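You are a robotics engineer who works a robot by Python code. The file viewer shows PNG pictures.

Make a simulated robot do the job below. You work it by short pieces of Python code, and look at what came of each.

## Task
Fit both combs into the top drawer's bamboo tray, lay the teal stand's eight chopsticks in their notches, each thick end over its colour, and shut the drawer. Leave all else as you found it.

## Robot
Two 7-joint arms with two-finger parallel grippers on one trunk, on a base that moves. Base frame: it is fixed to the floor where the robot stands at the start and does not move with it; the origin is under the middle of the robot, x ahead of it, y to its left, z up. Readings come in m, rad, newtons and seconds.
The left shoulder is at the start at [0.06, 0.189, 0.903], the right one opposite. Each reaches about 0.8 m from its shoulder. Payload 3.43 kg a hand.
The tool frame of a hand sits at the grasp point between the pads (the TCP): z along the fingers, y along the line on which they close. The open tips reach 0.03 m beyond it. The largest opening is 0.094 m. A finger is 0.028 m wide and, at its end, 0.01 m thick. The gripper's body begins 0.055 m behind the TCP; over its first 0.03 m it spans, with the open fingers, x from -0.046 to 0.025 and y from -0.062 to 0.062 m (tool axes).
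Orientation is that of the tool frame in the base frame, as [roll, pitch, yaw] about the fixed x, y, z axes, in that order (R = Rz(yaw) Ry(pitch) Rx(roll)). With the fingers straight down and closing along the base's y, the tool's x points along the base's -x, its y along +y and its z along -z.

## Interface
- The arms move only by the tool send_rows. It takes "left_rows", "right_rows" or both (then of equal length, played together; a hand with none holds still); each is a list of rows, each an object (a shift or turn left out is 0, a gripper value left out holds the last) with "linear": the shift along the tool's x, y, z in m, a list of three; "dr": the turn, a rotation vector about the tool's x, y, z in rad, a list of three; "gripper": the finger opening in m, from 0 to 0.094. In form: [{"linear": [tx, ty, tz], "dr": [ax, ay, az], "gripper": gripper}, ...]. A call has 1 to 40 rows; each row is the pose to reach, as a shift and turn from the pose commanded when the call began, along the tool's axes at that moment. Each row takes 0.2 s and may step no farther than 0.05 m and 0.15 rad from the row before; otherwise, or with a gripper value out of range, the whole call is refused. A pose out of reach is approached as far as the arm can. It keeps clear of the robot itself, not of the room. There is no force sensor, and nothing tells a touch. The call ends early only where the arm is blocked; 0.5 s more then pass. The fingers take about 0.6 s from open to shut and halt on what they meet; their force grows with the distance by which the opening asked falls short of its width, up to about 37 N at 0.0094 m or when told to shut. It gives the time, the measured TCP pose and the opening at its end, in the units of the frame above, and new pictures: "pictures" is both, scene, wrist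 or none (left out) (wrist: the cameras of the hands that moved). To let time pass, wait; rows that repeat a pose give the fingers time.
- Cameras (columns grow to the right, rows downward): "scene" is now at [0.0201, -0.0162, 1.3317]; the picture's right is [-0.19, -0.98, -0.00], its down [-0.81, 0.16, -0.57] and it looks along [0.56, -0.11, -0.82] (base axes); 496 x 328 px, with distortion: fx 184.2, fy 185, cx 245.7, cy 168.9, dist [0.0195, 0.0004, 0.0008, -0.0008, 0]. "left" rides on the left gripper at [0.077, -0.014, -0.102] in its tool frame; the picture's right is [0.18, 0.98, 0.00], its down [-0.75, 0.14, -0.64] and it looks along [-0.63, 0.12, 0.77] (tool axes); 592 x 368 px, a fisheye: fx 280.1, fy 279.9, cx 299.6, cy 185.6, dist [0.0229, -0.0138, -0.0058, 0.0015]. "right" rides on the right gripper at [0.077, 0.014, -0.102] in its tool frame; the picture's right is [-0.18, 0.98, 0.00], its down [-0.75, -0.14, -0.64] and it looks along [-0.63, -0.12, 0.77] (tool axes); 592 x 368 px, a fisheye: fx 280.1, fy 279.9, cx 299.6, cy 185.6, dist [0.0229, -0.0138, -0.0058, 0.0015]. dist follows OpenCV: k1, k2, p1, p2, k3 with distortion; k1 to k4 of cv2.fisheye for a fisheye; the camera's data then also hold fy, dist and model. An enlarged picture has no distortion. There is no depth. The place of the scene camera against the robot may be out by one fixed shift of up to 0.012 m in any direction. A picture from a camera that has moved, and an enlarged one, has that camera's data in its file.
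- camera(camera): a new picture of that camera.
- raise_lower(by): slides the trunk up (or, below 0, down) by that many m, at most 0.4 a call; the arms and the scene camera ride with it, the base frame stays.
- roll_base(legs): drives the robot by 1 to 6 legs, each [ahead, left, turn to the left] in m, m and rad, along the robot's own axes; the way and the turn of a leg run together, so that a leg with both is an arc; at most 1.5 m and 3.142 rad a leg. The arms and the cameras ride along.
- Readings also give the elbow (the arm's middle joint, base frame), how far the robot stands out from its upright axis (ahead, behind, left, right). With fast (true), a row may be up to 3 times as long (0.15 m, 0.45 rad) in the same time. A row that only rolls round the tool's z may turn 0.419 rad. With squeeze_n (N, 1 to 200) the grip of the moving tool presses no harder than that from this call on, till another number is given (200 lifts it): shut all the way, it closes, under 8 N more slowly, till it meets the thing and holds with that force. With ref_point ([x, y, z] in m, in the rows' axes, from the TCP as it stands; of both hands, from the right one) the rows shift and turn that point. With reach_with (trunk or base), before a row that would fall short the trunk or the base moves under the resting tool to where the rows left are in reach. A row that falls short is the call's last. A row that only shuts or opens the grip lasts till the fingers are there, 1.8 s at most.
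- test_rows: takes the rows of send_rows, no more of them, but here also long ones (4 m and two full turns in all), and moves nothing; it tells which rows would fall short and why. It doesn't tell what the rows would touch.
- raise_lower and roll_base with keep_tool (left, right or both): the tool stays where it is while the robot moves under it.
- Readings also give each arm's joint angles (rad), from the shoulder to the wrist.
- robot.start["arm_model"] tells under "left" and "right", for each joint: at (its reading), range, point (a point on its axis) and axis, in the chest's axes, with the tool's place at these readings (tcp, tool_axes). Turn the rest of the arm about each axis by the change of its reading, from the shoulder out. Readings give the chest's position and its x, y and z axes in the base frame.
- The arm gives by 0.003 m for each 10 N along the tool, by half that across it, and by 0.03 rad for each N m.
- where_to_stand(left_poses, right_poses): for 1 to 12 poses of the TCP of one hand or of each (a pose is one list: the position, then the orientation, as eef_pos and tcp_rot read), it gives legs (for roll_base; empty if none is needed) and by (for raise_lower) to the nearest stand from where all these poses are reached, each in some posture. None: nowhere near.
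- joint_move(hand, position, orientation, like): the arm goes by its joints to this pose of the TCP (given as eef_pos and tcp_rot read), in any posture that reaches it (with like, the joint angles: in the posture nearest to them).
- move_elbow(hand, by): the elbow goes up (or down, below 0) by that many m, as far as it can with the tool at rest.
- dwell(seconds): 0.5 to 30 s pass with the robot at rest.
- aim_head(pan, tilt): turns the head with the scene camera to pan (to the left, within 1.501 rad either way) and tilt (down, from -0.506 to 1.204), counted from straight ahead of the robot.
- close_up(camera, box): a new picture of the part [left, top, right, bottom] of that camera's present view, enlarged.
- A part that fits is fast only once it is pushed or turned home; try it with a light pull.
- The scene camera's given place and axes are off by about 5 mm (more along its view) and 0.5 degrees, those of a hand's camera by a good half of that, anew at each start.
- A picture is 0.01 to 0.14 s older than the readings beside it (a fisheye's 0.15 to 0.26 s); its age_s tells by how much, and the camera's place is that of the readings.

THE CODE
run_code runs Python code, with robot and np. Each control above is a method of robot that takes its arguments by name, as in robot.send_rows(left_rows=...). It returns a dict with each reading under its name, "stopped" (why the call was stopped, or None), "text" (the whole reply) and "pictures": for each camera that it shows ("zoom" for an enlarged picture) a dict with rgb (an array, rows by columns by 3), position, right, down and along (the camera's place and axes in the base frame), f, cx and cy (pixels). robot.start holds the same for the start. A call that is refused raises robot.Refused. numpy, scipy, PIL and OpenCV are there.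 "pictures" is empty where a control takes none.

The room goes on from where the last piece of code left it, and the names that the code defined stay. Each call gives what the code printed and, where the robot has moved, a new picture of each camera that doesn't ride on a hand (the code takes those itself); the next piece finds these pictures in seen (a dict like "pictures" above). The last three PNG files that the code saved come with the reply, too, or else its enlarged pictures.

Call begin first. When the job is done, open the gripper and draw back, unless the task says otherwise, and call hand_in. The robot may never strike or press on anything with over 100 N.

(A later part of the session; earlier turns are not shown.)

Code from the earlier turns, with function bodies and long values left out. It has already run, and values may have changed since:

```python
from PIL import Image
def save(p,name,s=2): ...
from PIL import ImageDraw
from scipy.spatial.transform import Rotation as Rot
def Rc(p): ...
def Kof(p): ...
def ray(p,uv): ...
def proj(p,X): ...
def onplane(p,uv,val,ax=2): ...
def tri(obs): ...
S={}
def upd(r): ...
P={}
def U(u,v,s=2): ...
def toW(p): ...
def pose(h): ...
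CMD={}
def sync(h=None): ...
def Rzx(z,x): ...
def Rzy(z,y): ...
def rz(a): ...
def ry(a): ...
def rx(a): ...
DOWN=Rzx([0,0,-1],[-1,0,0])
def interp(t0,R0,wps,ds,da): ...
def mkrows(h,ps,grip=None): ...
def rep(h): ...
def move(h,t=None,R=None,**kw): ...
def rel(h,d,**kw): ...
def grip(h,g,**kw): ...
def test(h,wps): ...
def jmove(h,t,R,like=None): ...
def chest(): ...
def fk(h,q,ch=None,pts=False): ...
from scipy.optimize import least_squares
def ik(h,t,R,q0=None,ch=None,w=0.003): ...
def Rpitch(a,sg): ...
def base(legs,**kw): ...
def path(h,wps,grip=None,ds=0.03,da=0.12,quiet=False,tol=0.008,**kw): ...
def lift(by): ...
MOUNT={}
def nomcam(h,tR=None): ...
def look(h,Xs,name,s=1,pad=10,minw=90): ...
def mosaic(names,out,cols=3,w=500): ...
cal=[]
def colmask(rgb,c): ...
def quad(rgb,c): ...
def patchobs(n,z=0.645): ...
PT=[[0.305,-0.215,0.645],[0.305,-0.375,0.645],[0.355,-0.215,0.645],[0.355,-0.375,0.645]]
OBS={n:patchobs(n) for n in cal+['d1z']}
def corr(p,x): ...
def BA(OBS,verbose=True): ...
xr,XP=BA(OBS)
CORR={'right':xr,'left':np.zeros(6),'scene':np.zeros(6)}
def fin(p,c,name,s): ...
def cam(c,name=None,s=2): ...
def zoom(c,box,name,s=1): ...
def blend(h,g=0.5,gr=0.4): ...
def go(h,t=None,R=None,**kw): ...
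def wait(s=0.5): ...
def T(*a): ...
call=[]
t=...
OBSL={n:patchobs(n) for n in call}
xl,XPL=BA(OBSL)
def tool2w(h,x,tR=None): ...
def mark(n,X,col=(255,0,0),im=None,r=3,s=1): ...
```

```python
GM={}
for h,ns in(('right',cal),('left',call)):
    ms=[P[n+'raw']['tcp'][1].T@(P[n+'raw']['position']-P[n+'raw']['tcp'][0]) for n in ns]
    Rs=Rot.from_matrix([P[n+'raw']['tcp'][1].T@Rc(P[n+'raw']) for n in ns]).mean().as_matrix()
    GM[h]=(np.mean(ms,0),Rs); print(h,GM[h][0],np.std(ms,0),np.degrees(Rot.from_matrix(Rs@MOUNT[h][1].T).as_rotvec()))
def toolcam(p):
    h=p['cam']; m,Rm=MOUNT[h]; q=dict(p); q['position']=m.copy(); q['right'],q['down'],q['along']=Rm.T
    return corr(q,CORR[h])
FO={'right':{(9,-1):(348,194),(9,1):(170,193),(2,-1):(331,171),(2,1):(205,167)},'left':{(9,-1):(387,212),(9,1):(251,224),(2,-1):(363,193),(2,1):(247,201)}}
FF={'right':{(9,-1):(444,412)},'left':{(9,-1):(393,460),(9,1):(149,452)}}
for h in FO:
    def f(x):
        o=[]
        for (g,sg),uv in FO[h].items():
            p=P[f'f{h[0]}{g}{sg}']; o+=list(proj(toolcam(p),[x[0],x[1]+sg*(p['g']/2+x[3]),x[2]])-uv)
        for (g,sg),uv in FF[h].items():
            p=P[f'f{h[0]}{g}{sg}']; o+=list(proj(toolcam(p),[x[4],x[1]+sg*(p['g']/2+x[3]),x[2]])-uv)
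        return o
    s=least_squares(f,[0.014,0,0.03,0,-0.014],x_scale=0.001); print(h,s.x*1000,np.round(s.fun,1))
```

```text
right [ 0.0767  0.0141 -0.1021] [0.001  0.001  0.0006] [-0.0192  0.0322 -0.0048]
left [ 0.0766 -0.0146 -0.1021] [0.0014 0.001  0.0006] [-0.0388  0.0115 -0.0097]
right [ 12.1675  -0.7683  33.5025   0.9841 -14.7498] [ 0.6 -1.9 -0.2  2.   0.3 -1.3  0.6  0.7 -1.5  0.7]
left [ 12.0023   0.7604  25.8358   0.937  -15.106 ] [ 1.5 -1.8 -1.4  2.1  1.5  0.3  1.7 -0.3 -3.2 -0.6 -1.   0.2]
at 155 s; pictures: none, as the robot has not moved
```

```python
keys=sorted(XP); 
def toolcam(p,x=None):
    h=p['cam']; m,Rm=MOUNT[h]; q=dict(p); q['position']=m.copy(); q['right'],q['down'],q['along']=Rm.T
    return corr(q,CORR[h] if x is None else x)
def f(x,per=False):
    X=x[15:].reshape(-1,3); out={}; ex=[]
    for h,O,xc in(('right',OBS,x[:6]),('left',OBSL,x[6:12])):
        for n,o in O.items():
            ks=[keys.index(k) for k in o]; q=corr(P[n+'raw'],xc)
            r_=(proj(q,X[ks])-np.array(list(o.values())))*0.33/P[n]['f']*1000
            m=r_.mean(0); out[n]=np.r_[m/0.7,((r_-m)/0.25).ravel()*0.5]
        for (g,sg),uv in FO[h].items():
            p=P[f'f{h[0]}{g}{sg}']; ex+=list((proj(toolcam(p,xc),[x[12],sg*(p['g']/2+x[13]),0.03])-uv)/4)
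        for (g,sg),uv in FF[h].items():
            p=P[f'f{h[0]}{g}{sg}']; ex+=list((proj(toolcam(p,xc),[x[14],sg*(p['g']/2+x[13]),0.03])-uv)/4)
        ex+=list(xc[:3]/0.003)+list(xc[3:]/0.005)
    if per: return out,ex
    return np.r_[np.concatenate(list(out.values())),ex]
s=least_squares(f,np.r_[xr,xl,0.012,0.001,-0.014,np.array([XP[k] for k in keys]).ravel()],x_scale=0.001)
print(s.x[:3]*1e3,np.degrees(s.x[3:6]),s.x[6:9]*1e3,np.degrees(s.x[9:12]),s.x[12:15]*1e3)
o,ex=f(s.x,True); print({n:(v[:2]*0.7).round(1).tolist() for n,v in o.items()}); print(np.round(ex,1))
CORR['right']=s.x[:6].copy(); CORR['left']=s.x[6:12].copy()
XP=dict(zip(keys,s.x[15:].reshape(-1,3)))
for k,v in XP.items(): print(k,v)
for n in cal+['d1z']: P[n]=corr(P[n+'raw'],CORR['right'])
for n in call: P[n]=corr(P[n+'raw'],CORR['left'])
for n,p in list(P.items()):
    if 'rawpose' in p and not n.endswith('raw') and n not in call:
        q=dict(p); q['position']=p['rawpose'][0]; q['right'],q['down'],q['along']=p['rawpose'][1].T; P[n]=corr(q,CORR[p['cam']])
grip('left',0.094)
GB=[[0.15,-0.03,0.65],[0.35,-0.03,0.65],[0.15,0.02,0.65],[0.35,0.02,0.65]]
go('left',[0.25,-0.10,0.84],rz(90)@DOWN); wait(); look('left',GB,'g1',2)
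go('left',[0.25,0.0,0.88],rz(90)@DOWN); wait(); look('left',GB,'g2',2)
cam('left','g3');
```

```text
[ 0.6046  1.9755 -5.2974] [ 0.0662  0.1773 -0.217 ] [ 0.6762 -1.8844 -0.0501] [-0.0272  0.074  -0.2836] [ 13.7484   0.9059 -13.3618]
{'cr0': [1.0, -0.2], 'cr1': [0.1, -0.1], 'cr2': [-0.0, 1.0], 'cr3': [-0.2, 0.1], 'cr4': [0.8, 0.2], 'cr5': [0.4, -0.5], 'cr6': [-1.5, -0.3], 'cr7': [-2.5, -0.1], 'cr8': [1.0, 0.7], 'cr9': [0.6, -0.2], 'cr10': [-0.2, -0.3], 'cr11': [1.2, -0.2], 'd1z': [-0.4, -1.0], 'cl0': [-0.5, -1.0], 'cl1': [-0.5, -0.3], 'cl2': [-1.0, -0.3], 'cl3': [0.7, 0.3], 'cl4': [1.2, 2.2], 'cl5': [-0.5, -0.9], 'cl6': [0.1, 1.2], 'cl7': [0.8, -1.1], 'cl8': [0.8, -0.4], 'cl9': [-1.0, 0.2]}
[-0.1 -0.5  0.3  0.5  0.1 -0.3  0.   0.2 -0.3  0.5  0.2  0.7 -1.8  0.2  0.6 -0.8  0.2  0.2 -0.4 -0.1  0.3  0.2  0.2 -0.3 -0.5  0.3 -0.1 -0.7  0.2 -0.6 -0.
 -0.1  0.3 -1. ]
('green', 0, 0) [ 0.3122 -0.2928  0.6418]
('green', 0, 1) [ 0.3117 -0.2586  0.6418]
('green', 1, 0) [ 0.3515 -0.2923  0.6414]
('green', 1, 1) [ 0.3511 -0.2579  0.6414]
('purple', 0, 0) [ 0.3133 -0.3691  0.6415]
('purple', 0, 1) [ 0.3128 -0.3346  0.6418]
('purple', 1, 0) [ 0.3528 -0.3685  0.6413]
('purple', 1, 1) [ 0.3521 -0.3341  0.6414]
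('red', 0, 0) [ 0.3119 -0.2547  0.6416]
('red', 0, 1) [ 0.3111 -0.2204  0.6418]
('red', 1, 0) [ 0.3508 -0.2542  0.6414]
('red', 1, 1) [ 0.3507 -0.2196  0.6414]
left grip 0.0938 None
left t=[ 0.2509 -0.0996  0.8386] err=[ 0.9  0.4 -1.4]mm rot=[0.2 0.2 0.2] g=0.0938 q=[-0.304, 0.574, 0.407, 1.662, 0.0, 0.501, 1.874] chest=[-0.1888 -0.1717  1.0727]
left t=[ 0.2488 -0.001   0.8795] err=[-1.2 -1.  -0.5]mm rot=[0.1 0.1 0. ] g=0.0938 q=[-0.051, 0.436, 0.394, 1.758, 0.002, 0.555, 1.618] chest=[-0.1891 -0.1711  1.0727]
at 161 s; pictures: scene, g1.png, g2.png, g3.png
```

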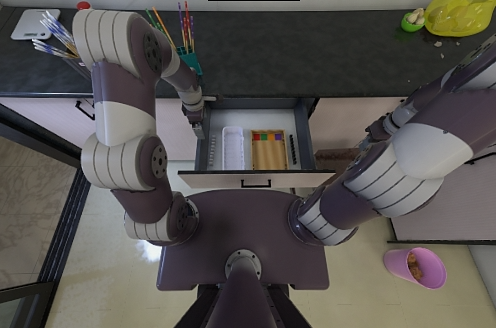

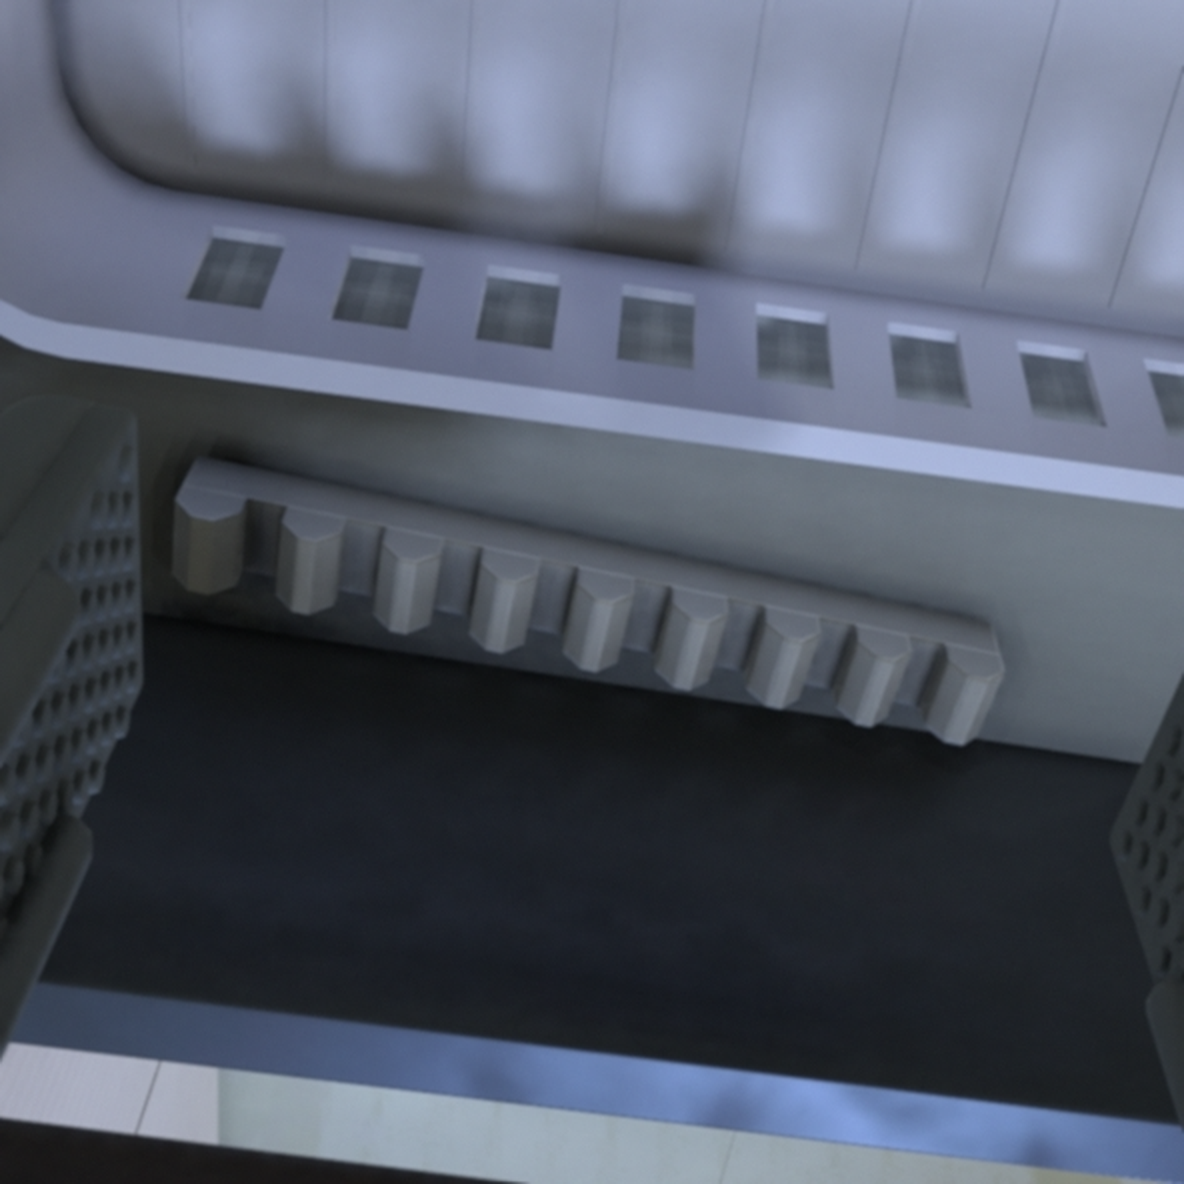

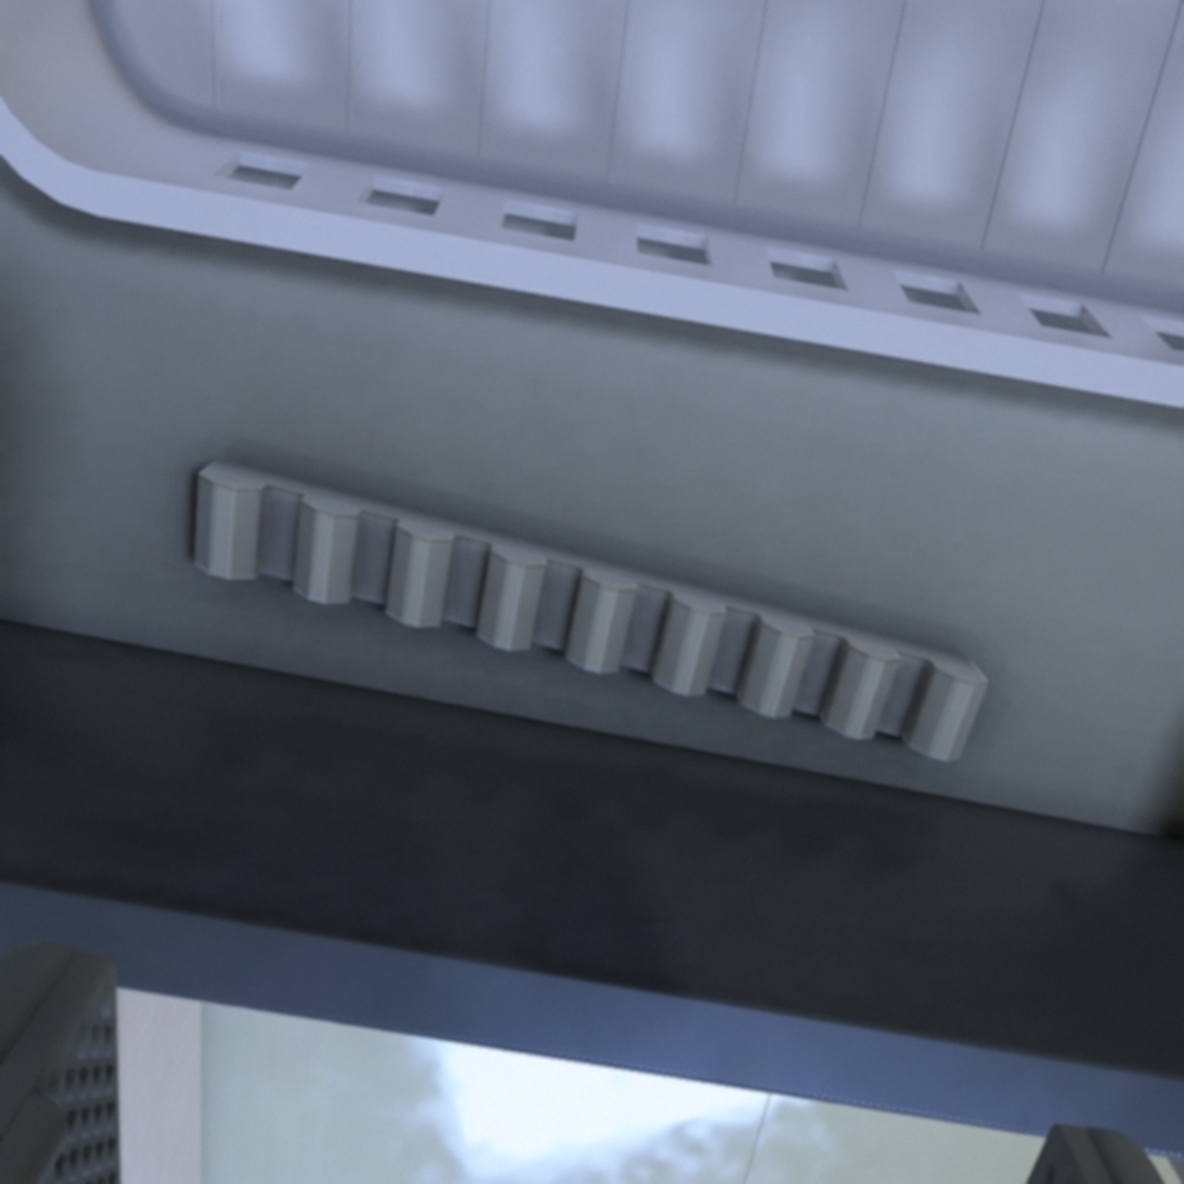

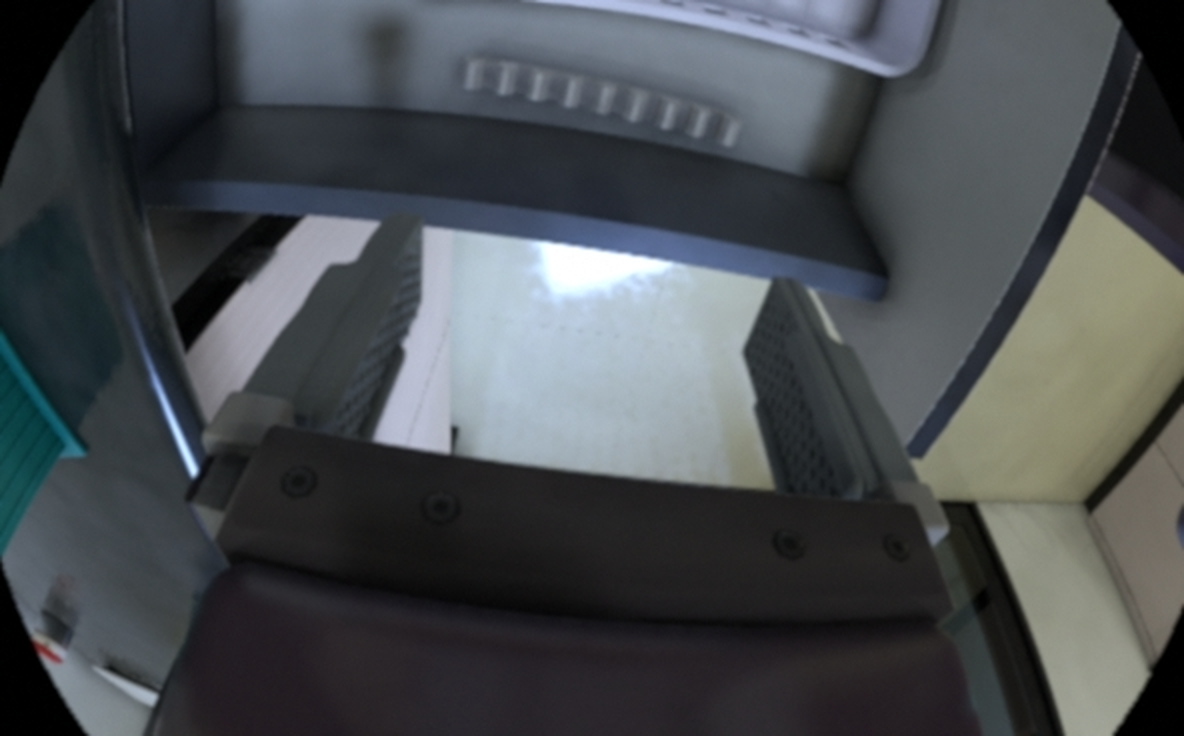

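```python
print('grey tooth tops, wall-side / basket-side')
a0=T(('g1',208,595,2),('g2',222,578,2)); a0b=T(('g1',211,520,2),('g2',224,488,2))
a4=T(('g1',593,672,2),('g2',592,672,2)); a4b=T(('g1',604,602,2),('g2',609,587,2))
a8=T(('g1',955,745,2),('g2',941,760,2)); a8b=T(('g1',972,679,2),('g2',966,684,2))
print('grey base corners'); T(('g1',199,459,2),('g2',212,462,2)); T(('g1',991,624,2),('g2',972,660,2))
print('grey shoulder'); T(('g1',246,499,2),('g2',267,486,2)); T(('g1',945,644,2),('g2',930,659,2))
print('black'); T(('b1',264,730,2),('b2',283,772,2)); T(('b1',851,618,2),('b2',848,635,2)); T(('b1',234,621,2),('b2',262,683,2))
print('ribs'); T(('b1',794,401,2),('b2',781,358,2));T(('b1',936,375,2),('b2',915,326,2));T(('b1',113,524,2),('b2',130,511,2));T(('b1',12,544,2),('b2',33,534,2))
def line_tri(n1,l1,n2,l2,us,s=2):
    def pl(n,l):
        p=P[n]; d=ray(p,[U(*l[0],s),U(*l[1],s)]); N=np.cross(d[0],d[1]); return N,N@p['position']
    (N1,c1),(N2,c2)=pl(n1,l1),pl(n2,l2)
    return np.array([np.linalg.solve([N1,N2,[1,0,0]],[c1,c2,u]) for u in us])
print('left wall floor',line_tri('g1',[(150,615),(1135,763)],'g2',[(5,621),(1150,832)],[0.17,0.33]))
print('left wall top',line_tri('g1',[(45,982),(1170,1123)],'g2',[(5,883),(1180,1080)],[0.17,0.33]))
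print('basket rim outer',line_tri('g1',[(80,359),(1180,507)],'g2',[(110,218),(1180,407)],[0.17,0.33]))
print('right wall floor',line_tri('b1',[(20,798),(980,645)],'b2',[(10,915),(1180,680)],[0.17,0.33]))
print('tray outer',line_tri('b1',[(5,588),(940,427)],'b2',[(5,595),(1180,325)],[0.17,0.33]))
print('tray inner',line_tri('b1',[(5,551),(940,388)],'b2',[(5,546),(1150,267)],[0.17,0.33]))
```

```text
grey tooth tops, wall-side / basket-side
[ 0.3242 -0.0062  0.6647] [-2.3 -0.3  2.1  0.4]
[ 0.3242 -0.0215  0.6635] [-3.  -0.4  2.8  0.6]
[ 0.2497 -0.0034  0.6652] [-1.4 -0.2  1.3  0.1]
[ 0.2497 -0.0193  0.6654] [-0.5 -0.1  0.4 -0. ]
[ 0.1747 -0.0007  0.6664] [ 0.4  0.1 -0.4 -0.1]
[ 0.175  -0.0156  0.6651] [ 1.8  0.4 -1.8 -0.4]
grey base corners
[ 0.3312 -0.0215  0.6409] [-2.4 -0.4  2.2  0.4]
[ 0.1683 -0.0159  0.6424] [ 0.4  0.1 -0.4 -0.2]
grey shoulder
[ 0.3188 -0.0217  0.6537] [-0.2 -0.   0.1 -0.1]
[ 0.1805 -0.0169  0.6555] [-0.3 -0.   0.2 -0.1]
black
[ 0.1811 -0.4315  0.6606] [-1.4  0.2  1.3 -0.1]
[ 0.2966 -0.4265  0.6595] [ 1.4 -0.1 -1.3  0.3]
[ 0.1767 -0.4189  0.6394] [-0.  0. -0.  0.]
ribs
[ 0.2874 -0.3785  0.663 ] [ 0.2  0.  -0.2  0. ]
[ 0.3106 -0.378   0.6629] [-0.1  0.1  0.1 -0. ]
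[ 0.1677 -0.3803  0.6631] [-1.1  0.2  1.  -0. ]
[ 0.149  -0.3806  0.6639] [-1.4  0.2  1.3 -0. ]
left wall floor [[0.17   0.0123 0.6428]
 [0.33   0.0158 0.6405]]
left wall top [[0.17   0.0308 0.7334]
 [0.33   0.0335 0.7324]]
basket rim outer [[ 0.17   -0.0686  0.69  ]
 [ 0.33   -0.0606  0.6889]]
right wall floor [[ 0.17   -0.4582  0.635 ]
 [ 0.33   -0.456   0.6344]]
tray outer [[ 0.17   -0.3888  0.664 ]
 [ 0.33   -0.3862  0.6653]]
tray inner [[ 0.17   -0.3806  0.6655]
 [ 0.33   -0.3765  0.6701]]
at 161 s; pictures: none, as the robot has not moved
```

```python
print('right wall top if z=.733',onplane(P['b2'],[U(140,1152),U(990,1005)],0.733))
print(line_tri('b2',[(140,1152),(990,1005)],'d1z',[(0,0),(1,1)],[0.2]) if 0 else '')
p=P['d1']; p=corr(p,CORR['right']) if 'rawpose' not in p else p
print('d1 right wall top inner',onplane(p,[U(238,85),U(340,318)],0.733),'outer',onplane(p,[U(214,80),U(330,335)],0.733))
print('d1 left wall top inner',onplane(p,[U(1077,50),U(1040,300)],0.733),'outer',onplane(p,[U(1094,50),U(1050,300)],0.733))
tc=toolcam(P['g3'])
print('plate',onplane(tc,[U(277,426),U(912,503)],-0.055))
print('body',onplane(tc,[U(215,590),U(950,640)],0.025,0))
tcf=toolcam(P['fleft2-1'])
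print('finger profile (x=.0137)',onplane(tcf,[(363,193),(322,182),(270,179),(238,200),(215,270),(200,348),(141,350),(110,460),(65,590),(345,370),(380,400)],0.0137,0))
print('finger native',onplane(tc,[U(420,215),U(390,215),U(357,262),U(328,267),U(245,390),U(228,395),U(205,440)],0.0137,0))
go('left',[0.15,0.1,0.95],DOWN); grip('left',0.024); wait()
t=pose('left')[0]; look('scene',[t+[0,0.09,0.16],t+[0,-0.09,-0.04]],'hs',2)
```

```text
right wall top if z=.733 [[ 0.1502 -0.4733  0.733 ]
 [ 0.308  -0.4716  0.733 ]]

d1 right wall top inner [[ 0.0977 -0.4726  0.733 ]
 [ 0.2661 -0.4724  0.733 ]] outer [[ 0.0879 -0.488   0.733 ]
 [ 0.2776 -0.487   0.733 ]]
d1 left wall top inner [[0.1433 0.0308 0.733 ]
 [0.3357 0.0362 0.733 ]] outer [[0.1411 0.0483 0.733 ]
 [0.337  0.0478 0.733 ]]
plate [[ 0.0235 -0.0466 -0.055 ]
 [ 0.0239  0.0462 -0.055 ]]
body [[ 0.025  -0.0439 -0.0802]
 [ 0.025   0.0425 -0.0791]]
Traceback (most recent call last):
  File "code29", line 10, in <module>
    tcf=toolcam(P['fleft2-1'])
                ~^^^^^^^^^^^^
KeyError: 'fleft2-1'
at 161 s; pictures: none, as the robot has not moved
```

```python
tcf=toolcam(P['fl2-1'])
print('finger profile (x=.0137)',onplane(tcf,[(363,193),(322,182),(270,179),(238,200),(215,270),(200,348),(141,350),(110,460),(65,590),(345,370),(380,400)],0.0137,0))
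print('finger native',onplane(tc,[U(420,215),U(390,215),U(357,262),U(328,267),U(245,390),U(228,395),U(205,440)],0.0137,0))
go('left',[0.15,0.1,0.95],DOWN); grip('left',0.024); wait()
t=pose('left')[0]; look('scene',[t+[0,0.09,0.16],t+[0,-0.09,-0.04]],'hs',2);
```

```text
finger profile (x=.0137) [[ 0.0137 -0.011   0.0302]
 [ 0.0137 -0.0144  0.0309]
 [ 0.0137 -0.0186  0.0298]
 [ 0.0137 -0.0207  0.0253]
 [ 0.0137 -0.0212  0.0137]
 [ 0.0137 -0.0209  0.0028]
 [ 0.0137 -0.0247  0.0013]
 [ 0.0137 -0.0247 -0.0118]
 [ 0.0137 -0.0251 -0.0248]
 [ 0.0137 -0.0108  0.003 ]
 [ 0.0137 -0.0082 -0.    ]]
finger native [[ 0.0137 -0.0491  0.0306]
 [ 0.0137 -0.0567  0.0285]
 [ 0.0137 -0.0564  0.0035]
 [ 0.0137 -0.0621 -0.0001]
 [ 0.0137 -0.0616 -0.0405]
 [ 0.0137 -0.0642 -0.0424]
 [ 0.0137 -0.0633 -0.0526]]
left t=[0.1504 0.0997 0.9508] err=[ 0.4 -0.3  0.8]mm rot=[-0.1  0.1 -0.4] g=0.0938 q=[0.286, 0.072, 0.398, 2.087, 0.007, 0.586, -0.3] chest=[-0.1891 -0.1701  1.0778]
left grip 0.0241 None
at 166 s; pictures: scene, hs.png
```

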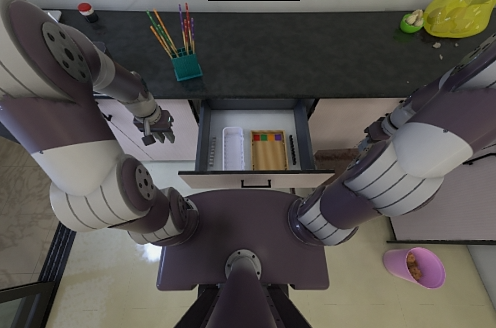

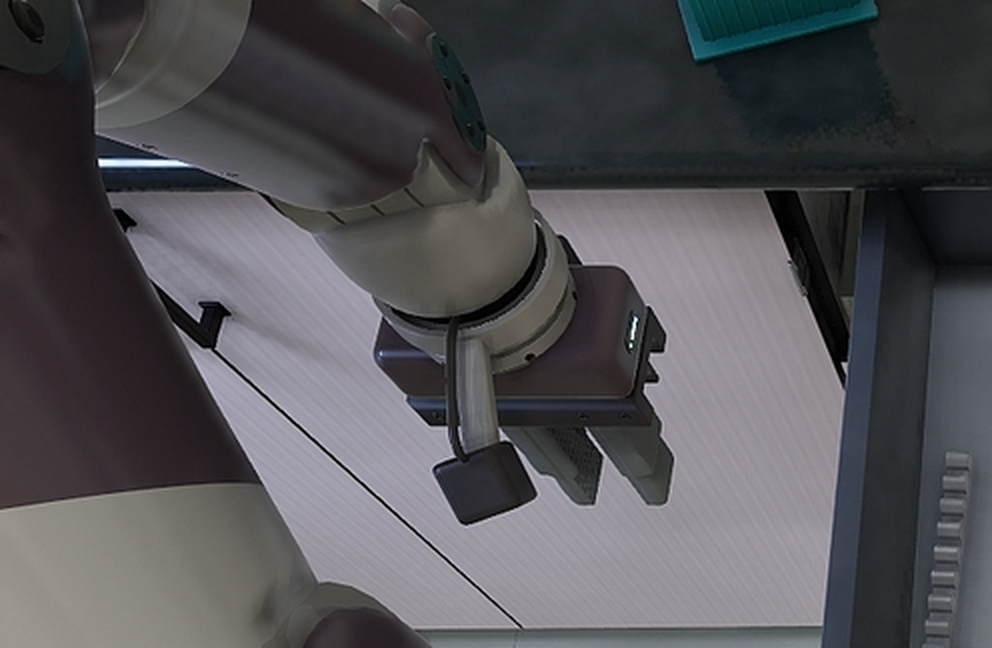

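```python
def tip(h): 
    t,R=pose(h); return t+0.03*R[:,2]
def gotip(h,X,R=None,**kw):
    R=CMD[h][1] if R is None else R
    return go(h,np.array(X,float)-0.03*R[:,2],R,**kw)
go('right',[0.2,-0.45,0.92],DOWN,grip=0.026)
Rb=rz(2.5)@rx(-4)@DOWN
XB=np.array([0.2586,-0.4216,0.646])
gotip('right',XB-0.12*Rb[:,2],Rb)
gotip('right',XB-0.035*Rb[:,2],Rb,ds=0.02)
gotip('right',XB-0.03*Rb[:,2],Rb,ds=0.02); wait()
look('right',[[0.17,-0.40,0.65],[0.34,-0.44,0.65]],'b4',0)
im=mark('b4',[XB+[s*0.019*i,s*0.019*i*0.0436+d,0.014] for i in range(5) for s in(1,-1) for d in(-0.0065,0.0055)],s=2); im.save('m.png')
```

```text
right t=[ 0.1993 -0.4466  0.9203] err=[-0.7  3.4  0.3]mm rot=[-0.2 -0.1  0. ] g=0.026 q=[0.262, 0.335, 0.269, 2.0, -0.007, 0.536, -0.257] chest=[-0.189  -0.17    1.0778]
right t=[ 0.2594 -0.4119  0.7928] err=[ 1.2 -0.8 -2.8]mm rot=[ 0.3  0.2 -0.2] g=0.026 q=[0.103, 0.724, 0.358, 1.703, -0.19, 0.353, 0.038] chest=[-0.1877 -0.1689  1.0776]
right t=[ 0.2599 -0.4177  0.7127] err=[ 1.5 -0.7  1.9]mm rot=[ 0.1  0.  -0.2] g=0.026 q=[0.12, 0.942, 0.414, 1.543, -0.276, 0.239, 0.11] chest=[-0.1878 -0.1689  1.0775]
right t=[ 0.2583 -0.4188  0.7059] err=[-0.1 -1.3  0. ]mm rot=[ 0.1  0.  -0.2] g=0.026 q=[0.119, 0.955, 0.421, 1.532, -0.286, 0.23, 0.124] chest=[-0.1878 -0.169   1.0775]
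at 172 s; pictures: scene, m.png
```

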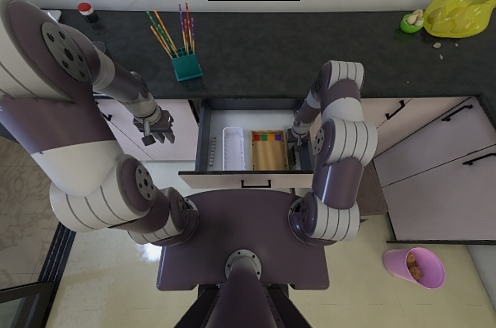

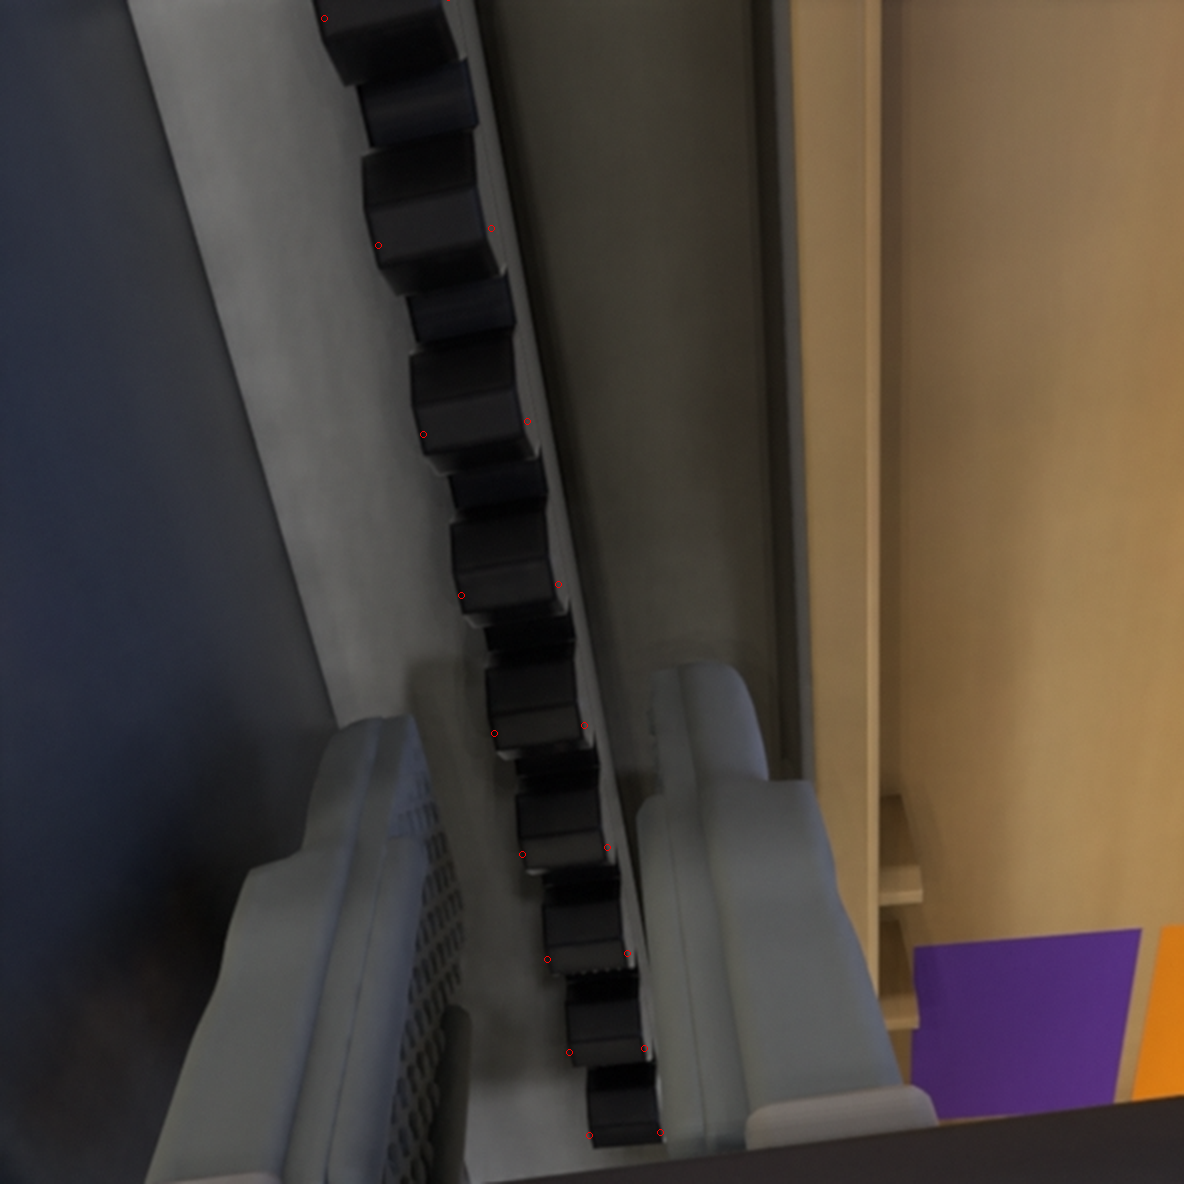

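```python
XB=np.array([0.2584,-0.4219,0.646])
gotip('right',XB,Rb,ds=0.008)
grip('right',0.0,squeeze_n=20); wait()
look('right',[[0.17,-0.40,0.65],[0.34,-0.44,0.65]],'b5',1)
gotip('right',XB-0.06*Rb[:,2],Rb,ds=0.012)
gotip('right',[0.24,-0.36,0.74],DOWN); wait()
cam('right','b6'); look('right',tool2w('right',[[0.085,0.01,0.035],[0.085,-0.01,0.035],[-0.02,0,0.03]]),'b7',2);
```

```text
right t=[ 0.2592 -0.4174  0.6767] err=[0.9 2.4 0.8]mm rot=[-0.2 -0.   0.3] g=0.026 q=[0.115, 1.038, 0.443, 1.447, -0.351, 0.213, 0.182] chest=[-0.1878 -0.1689  1.0775]
right grip 0.0118 None
right t=[ 0.2581 -0.4169  0.736 ] err=[-0.1 -1.3  0.2]mm rot=[ 0.  -0.2 -0. ] g=0.0118 q=[0.113, 0.864, 0.419, 1.592, -0.265, 0.26, 0.103] chest=[-0.1878 -0.1691  1.0775]
right t=[ 0.2398 -0.3593  0.7698] err=[-0.2  0.7 -0.2]mm rot=[-0.   0.  -0.2] g=0.0118 q=[0.003, 0.738, 0.415, 1.728, -0.002, 0.258, 0.005] chest=[-0.1878 -0.169   1.0775]
at 179 s; pictures: scene, b5.png, b6.png, b7.png
```

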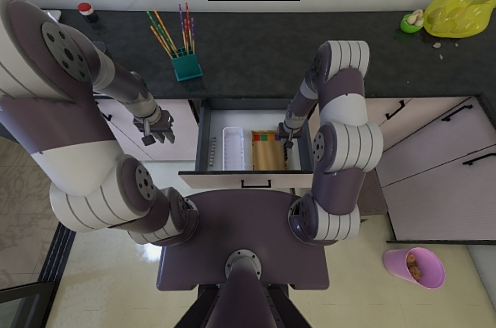

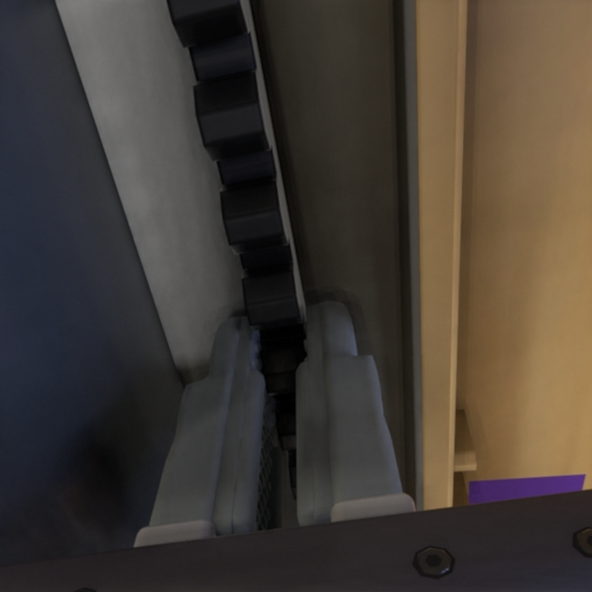

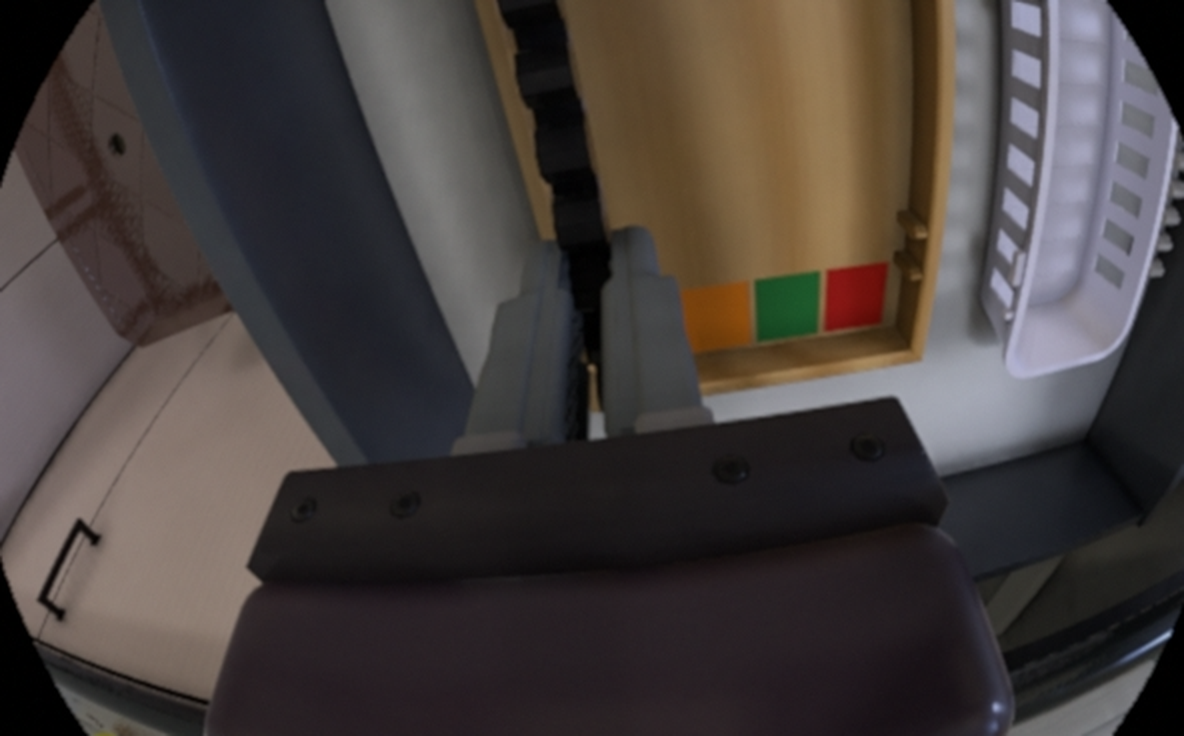

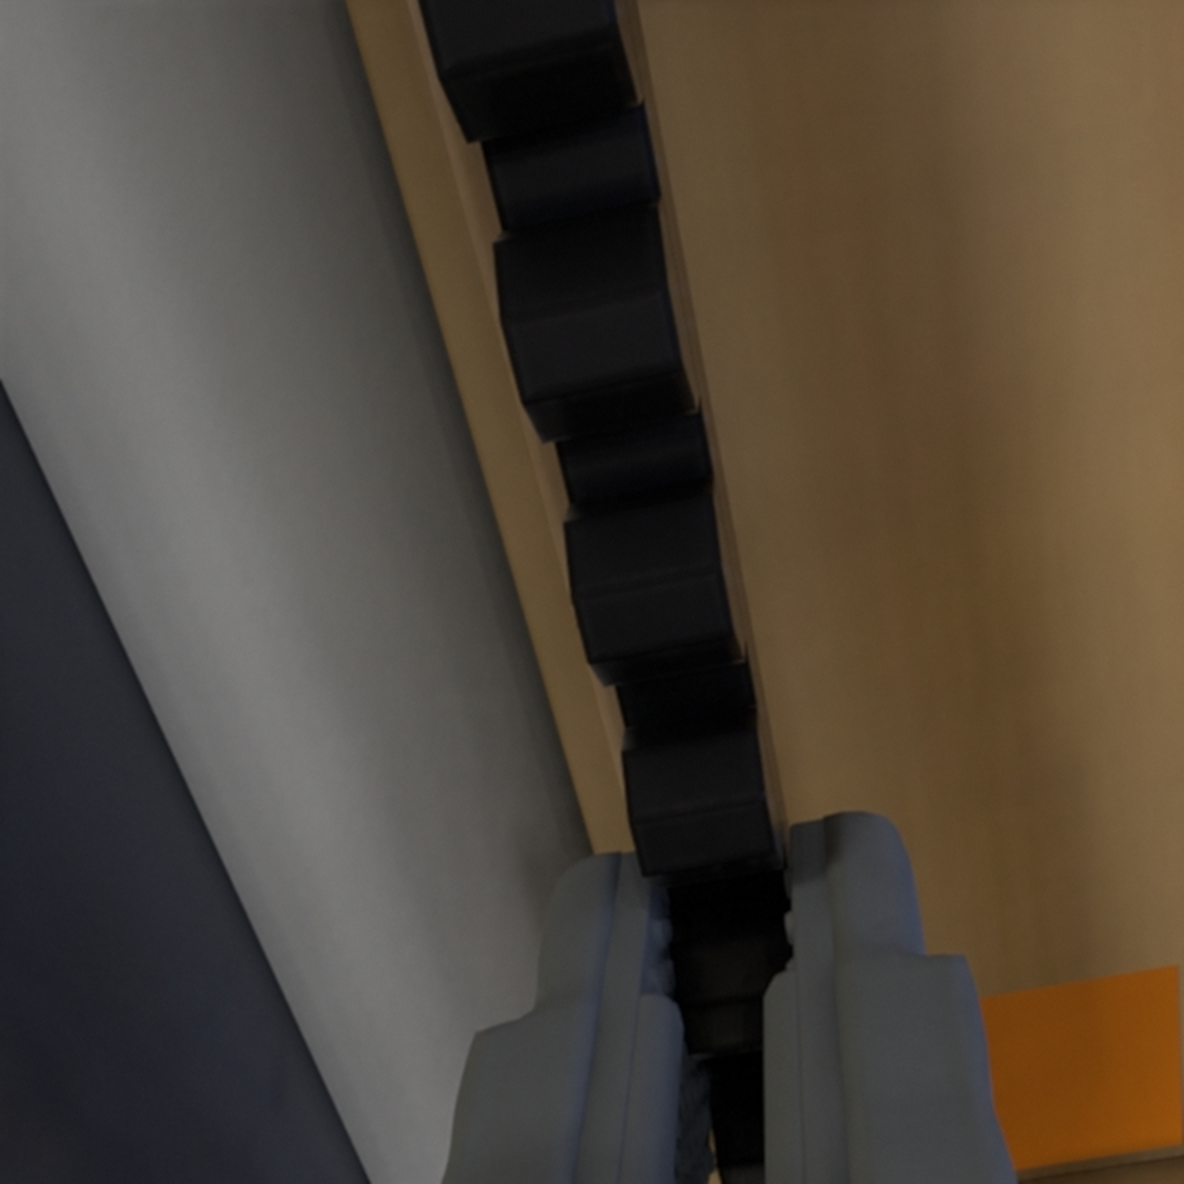

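```python
tc=toolcam(P['b7'])
for z in(0.014,0.016,0.018): print(z,onplane(tc,[U(505,318),U(668,285),U(523,405),U(682,368),U(574,600),U(722,568),U(590,665),U(735,635),U(632,825),U(765,797),U(643,878),U(775,853)],z)[:,:2].ravel()*1000)
YAW=0.9
Rn=rz(90+YAW)@DOWN
XN=np.array([0.157,-0.2971,0.65])
print(ik('right',XN+[0,0,0.03],Rn,[0,0.7,0.4,1.7,0,0.3,-1.57]))
gotip('right',[0.22,-0.297,0.76],Rn)
gotip('right',XN+[0,0,0.05],Rn)
gotip('right',XN+[0,0,0.03],Rn,ds=0.01)
go('left',[0.17,-0.08,0.84],rz(-90)@DOWN,grip=0.094); wait()
look('left',[[0.13,-0.2,0.65],[0.19,-0.2,0.65],[0.16,-0.39,0.68]],'i1',2)
cam('right','i2');
```

```text
0.014 [61.9294 -5.6722 61.8334  5.815  56.4681 -5.9394 56.7318  5.6983 42.6773 -5.8009 42.9579  5.8531 37.5957 -5.8274 37.8414  5.88   23.7886 -5.6815 24.2401
  5.8336 18.814  -5.8769 19.0799  5.7848]
0.016 [61.6523 -6.012  61.5546  5.6646 56.1009 -6.2837 56.369   5.546  42.0828 -6.1428 42.368   5.7033 36.9174 -6.1698 37.1672  5.7306 22.8828 -6.0215 23.3417
  5.6835 17.8262 -6.22   18.0965  5.6339]
0.018 [61.3751 -6.3518 61.2759  5.5141 55.7337 -6.6279 56.0061  5.3936 41.4883 -6.4848 41.7781  5.5535 36.2392 -6.5122 36.4929  5.5812 21.9769 -6.3614 22.4433
  5.5334 16.8383 -6.5632 17.113   5.4829]
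(array([-0.2053,  0.872 ,  0.621 ,  1.7424, -0.0037, -0.0946, -1.3754]), np.float64(6.2094533906882e-05))
right t=[ 0.2196 -0.2969  0.7882] err=[-0.4  0.1 -1.8]mm rot=[-0.2 -0.2 -0.1] g=0.0118 q=[-0.176, 0.646, 0.442, 1.805, -0.017, 0.248, -1.391] chest=[-0.188  -0.1686  1.0775]
right t=[ 0.1564 -0.2978  0.7296] err=[-0.6 -0.7 -0.4]mm rot=[ 0.2 -0.   0. ] g=0.0118 q=[-0.208, 0.75, 0.527, 1.913, -0.07, -0.052, -1.306] chest=[-0.188  -0.1686  1.0777]
right t=[ 0.1574 -0.2975  0.7087] err=[ 0.4 -0.4 -1.3]mm rot=[ 0.2 -0.   0. ] g=0.0118 q=[-0.206, 0.815, 0.546, 1.855, -0.052, -0.077, -1.326] chest=[-0.1879 -0.1686  1.0779]
left t=[ 0.1713 -0.0793  0.8394] err=[ 1.3  0.7 -0.6]mm rot=[0.2 0.1 0.1] g=0.0941 q=[-0.319, 0.363, 0.565, 1.916, -0.01, 0.298, -1.243] chest=[-0.1878 -0.169   1.0779]
at 188 s; pictures: scene, i1.png, i2.png
```

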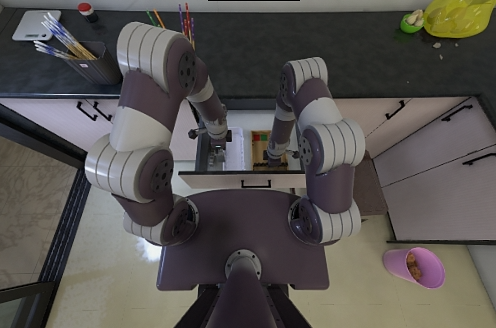

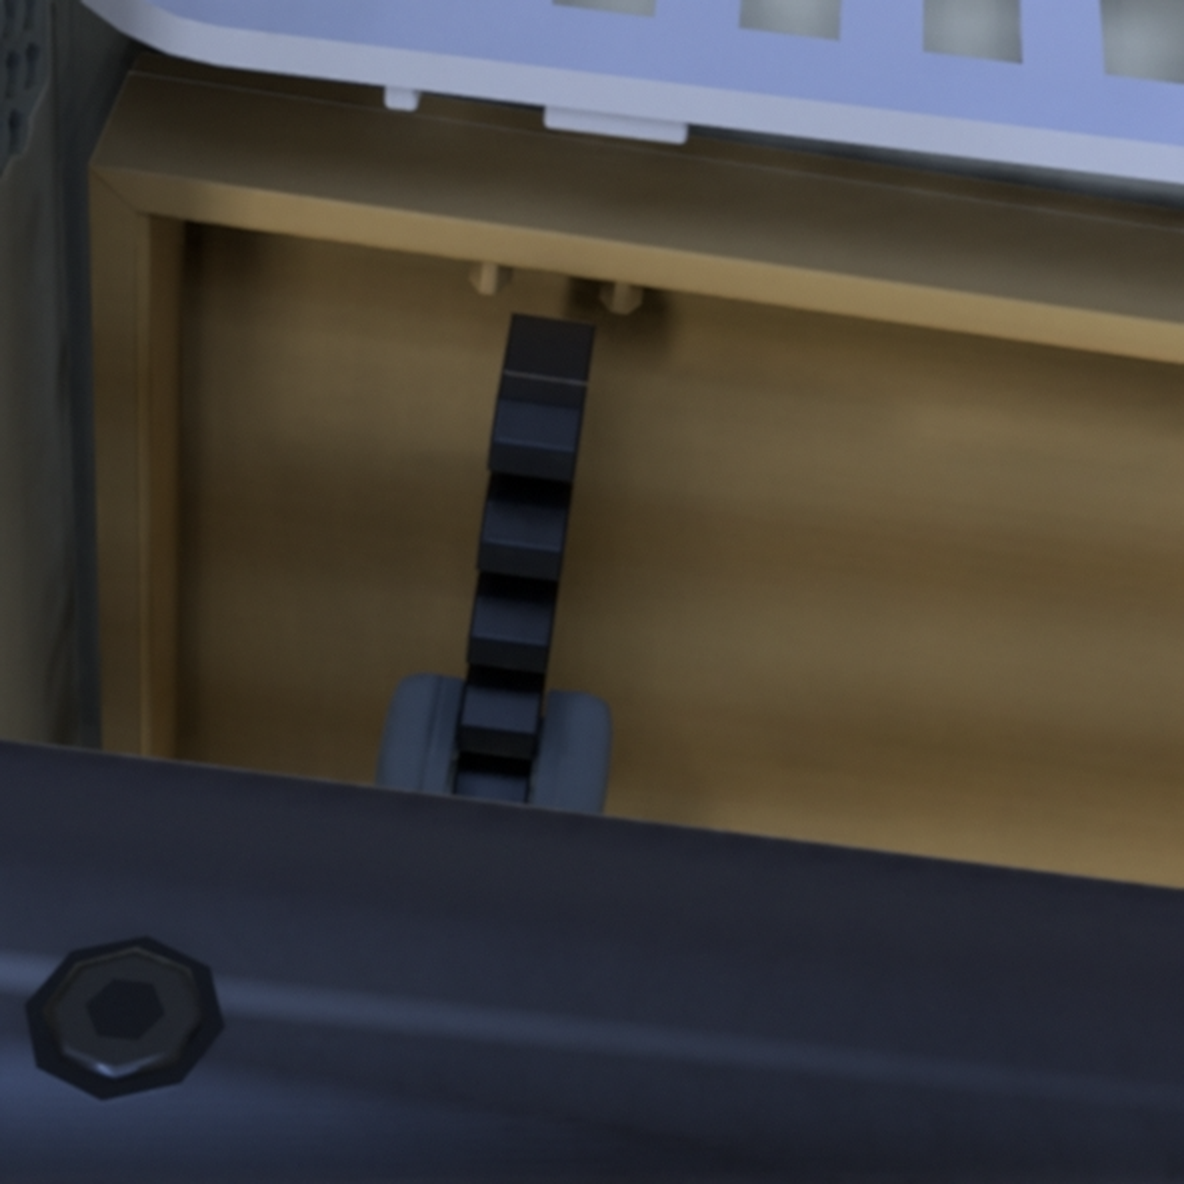

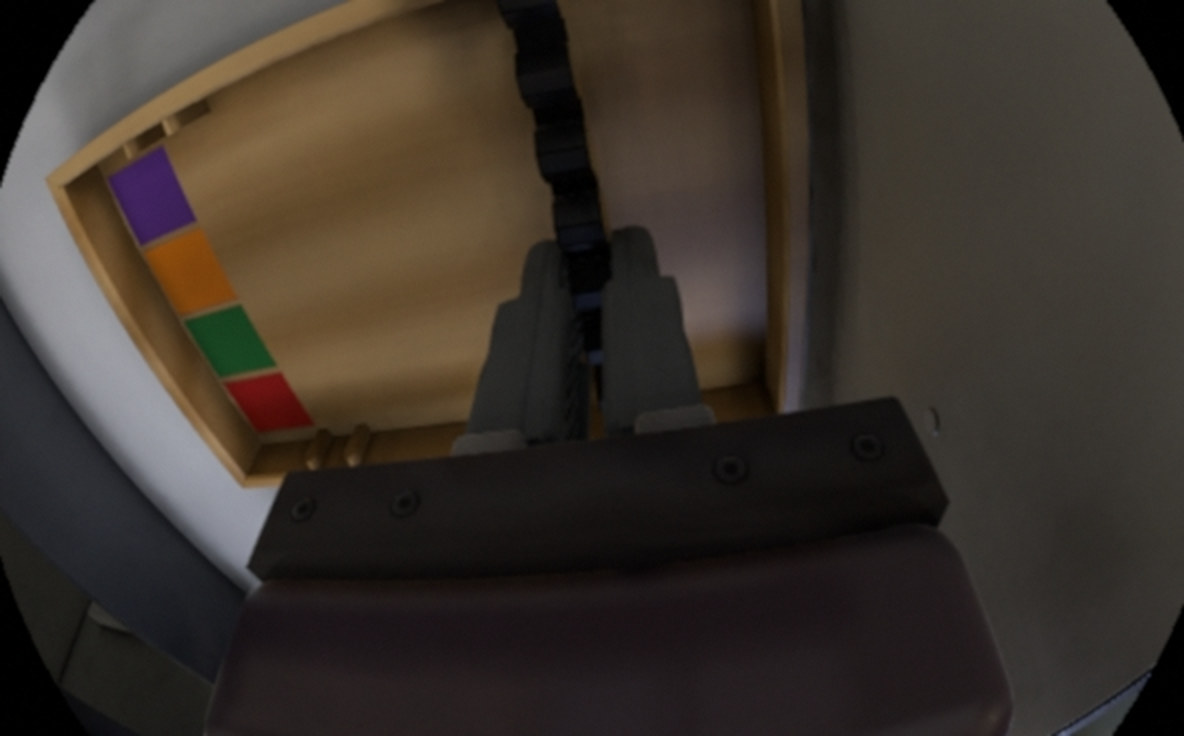

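```python
p=P['i1']
print('comb end bottom',onplane(p,[U(513,314),U(594,323)],0.671),'shoulder',onplane(p,[U(504,372),U(587,384)],0.683))
print('rib tops',onplane(p,[U(487,290),U(620,310)],0.663))
print('wall inner top',onplane(p,[U(147,213),U(487,261),U(1180,362)],0.665),'outer',onplane(p,[U(90,163),U(1180,323)],0.665))
look('right',[[0.30,-0.21,0.64],[0.36,-0.38,0.64],[0.36,-0.21,0.64],[0.28,-0.38,0.66]],'i3',1)
o=patchobs('i3'); 
for k,uv in o.items(): print(k,(onplane(P['i3'],uv,XP[k][2])-XP[k])[:2]*1000)
print(P['i3']['position'],P['i3']['tcp'][0])
look('right',[[0.14,-0.39,0.66],[0.18,-0.34,0.66]],'i4',2);
```

```text
comb end bottom [[ 0.1524 -0.2174  0.671 ]
 [ 0.1639 -0.2167  0.671 ]] shoulder [[ 0.1526 -0.2181  0.683 ]
 [ 0.164  -0.218   0.683 ]]
rib tops [[ 0.1481 -0.2201  0.663 ]
 [ 0.1674 -0.22    0.663 ]]
wall inner top [[ 0.1003 -0.2142  0.665 ]
 [ 0.1477 -0.2134  0.665 ]
 [ 0.2489 -0.2122  0.665 ]] outer [[ 0.0926 -0.2072  0.665 ]
 [ 0.2469 -0.2052  0.665 ]]
('red', 0, 1) [-0.7318 -1.4101]
('red', 0, 0) [-0.674  -0.6447]
('red', 1, 0) [-1.0552 -0.4939]
('red', 1, 1) [-0.9004 -1.1065]
('green', 1, 0) [-1.1034 -0.4645]
('green', 1, 1) [-1.1628 -1.1859]
('green', 0, 1) [-0.7991 -1.4267]
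('green', 0, 0) [-0.9051 -0.6764]
('purple', 1, 0) [-1.1318 -0.3957]
('purple', 1, 1) [-1.103  -0.5471]
('purple', 0, 1) [-1.1663 -0.7078]
('purple', 0, 0) [-1.1662 -0.4825]
[ 0.1439 -0.377   0.8153] [ 0.1578 -0.2975  0.7094]
at 188 s; pictures: i3.png, i4.png
```

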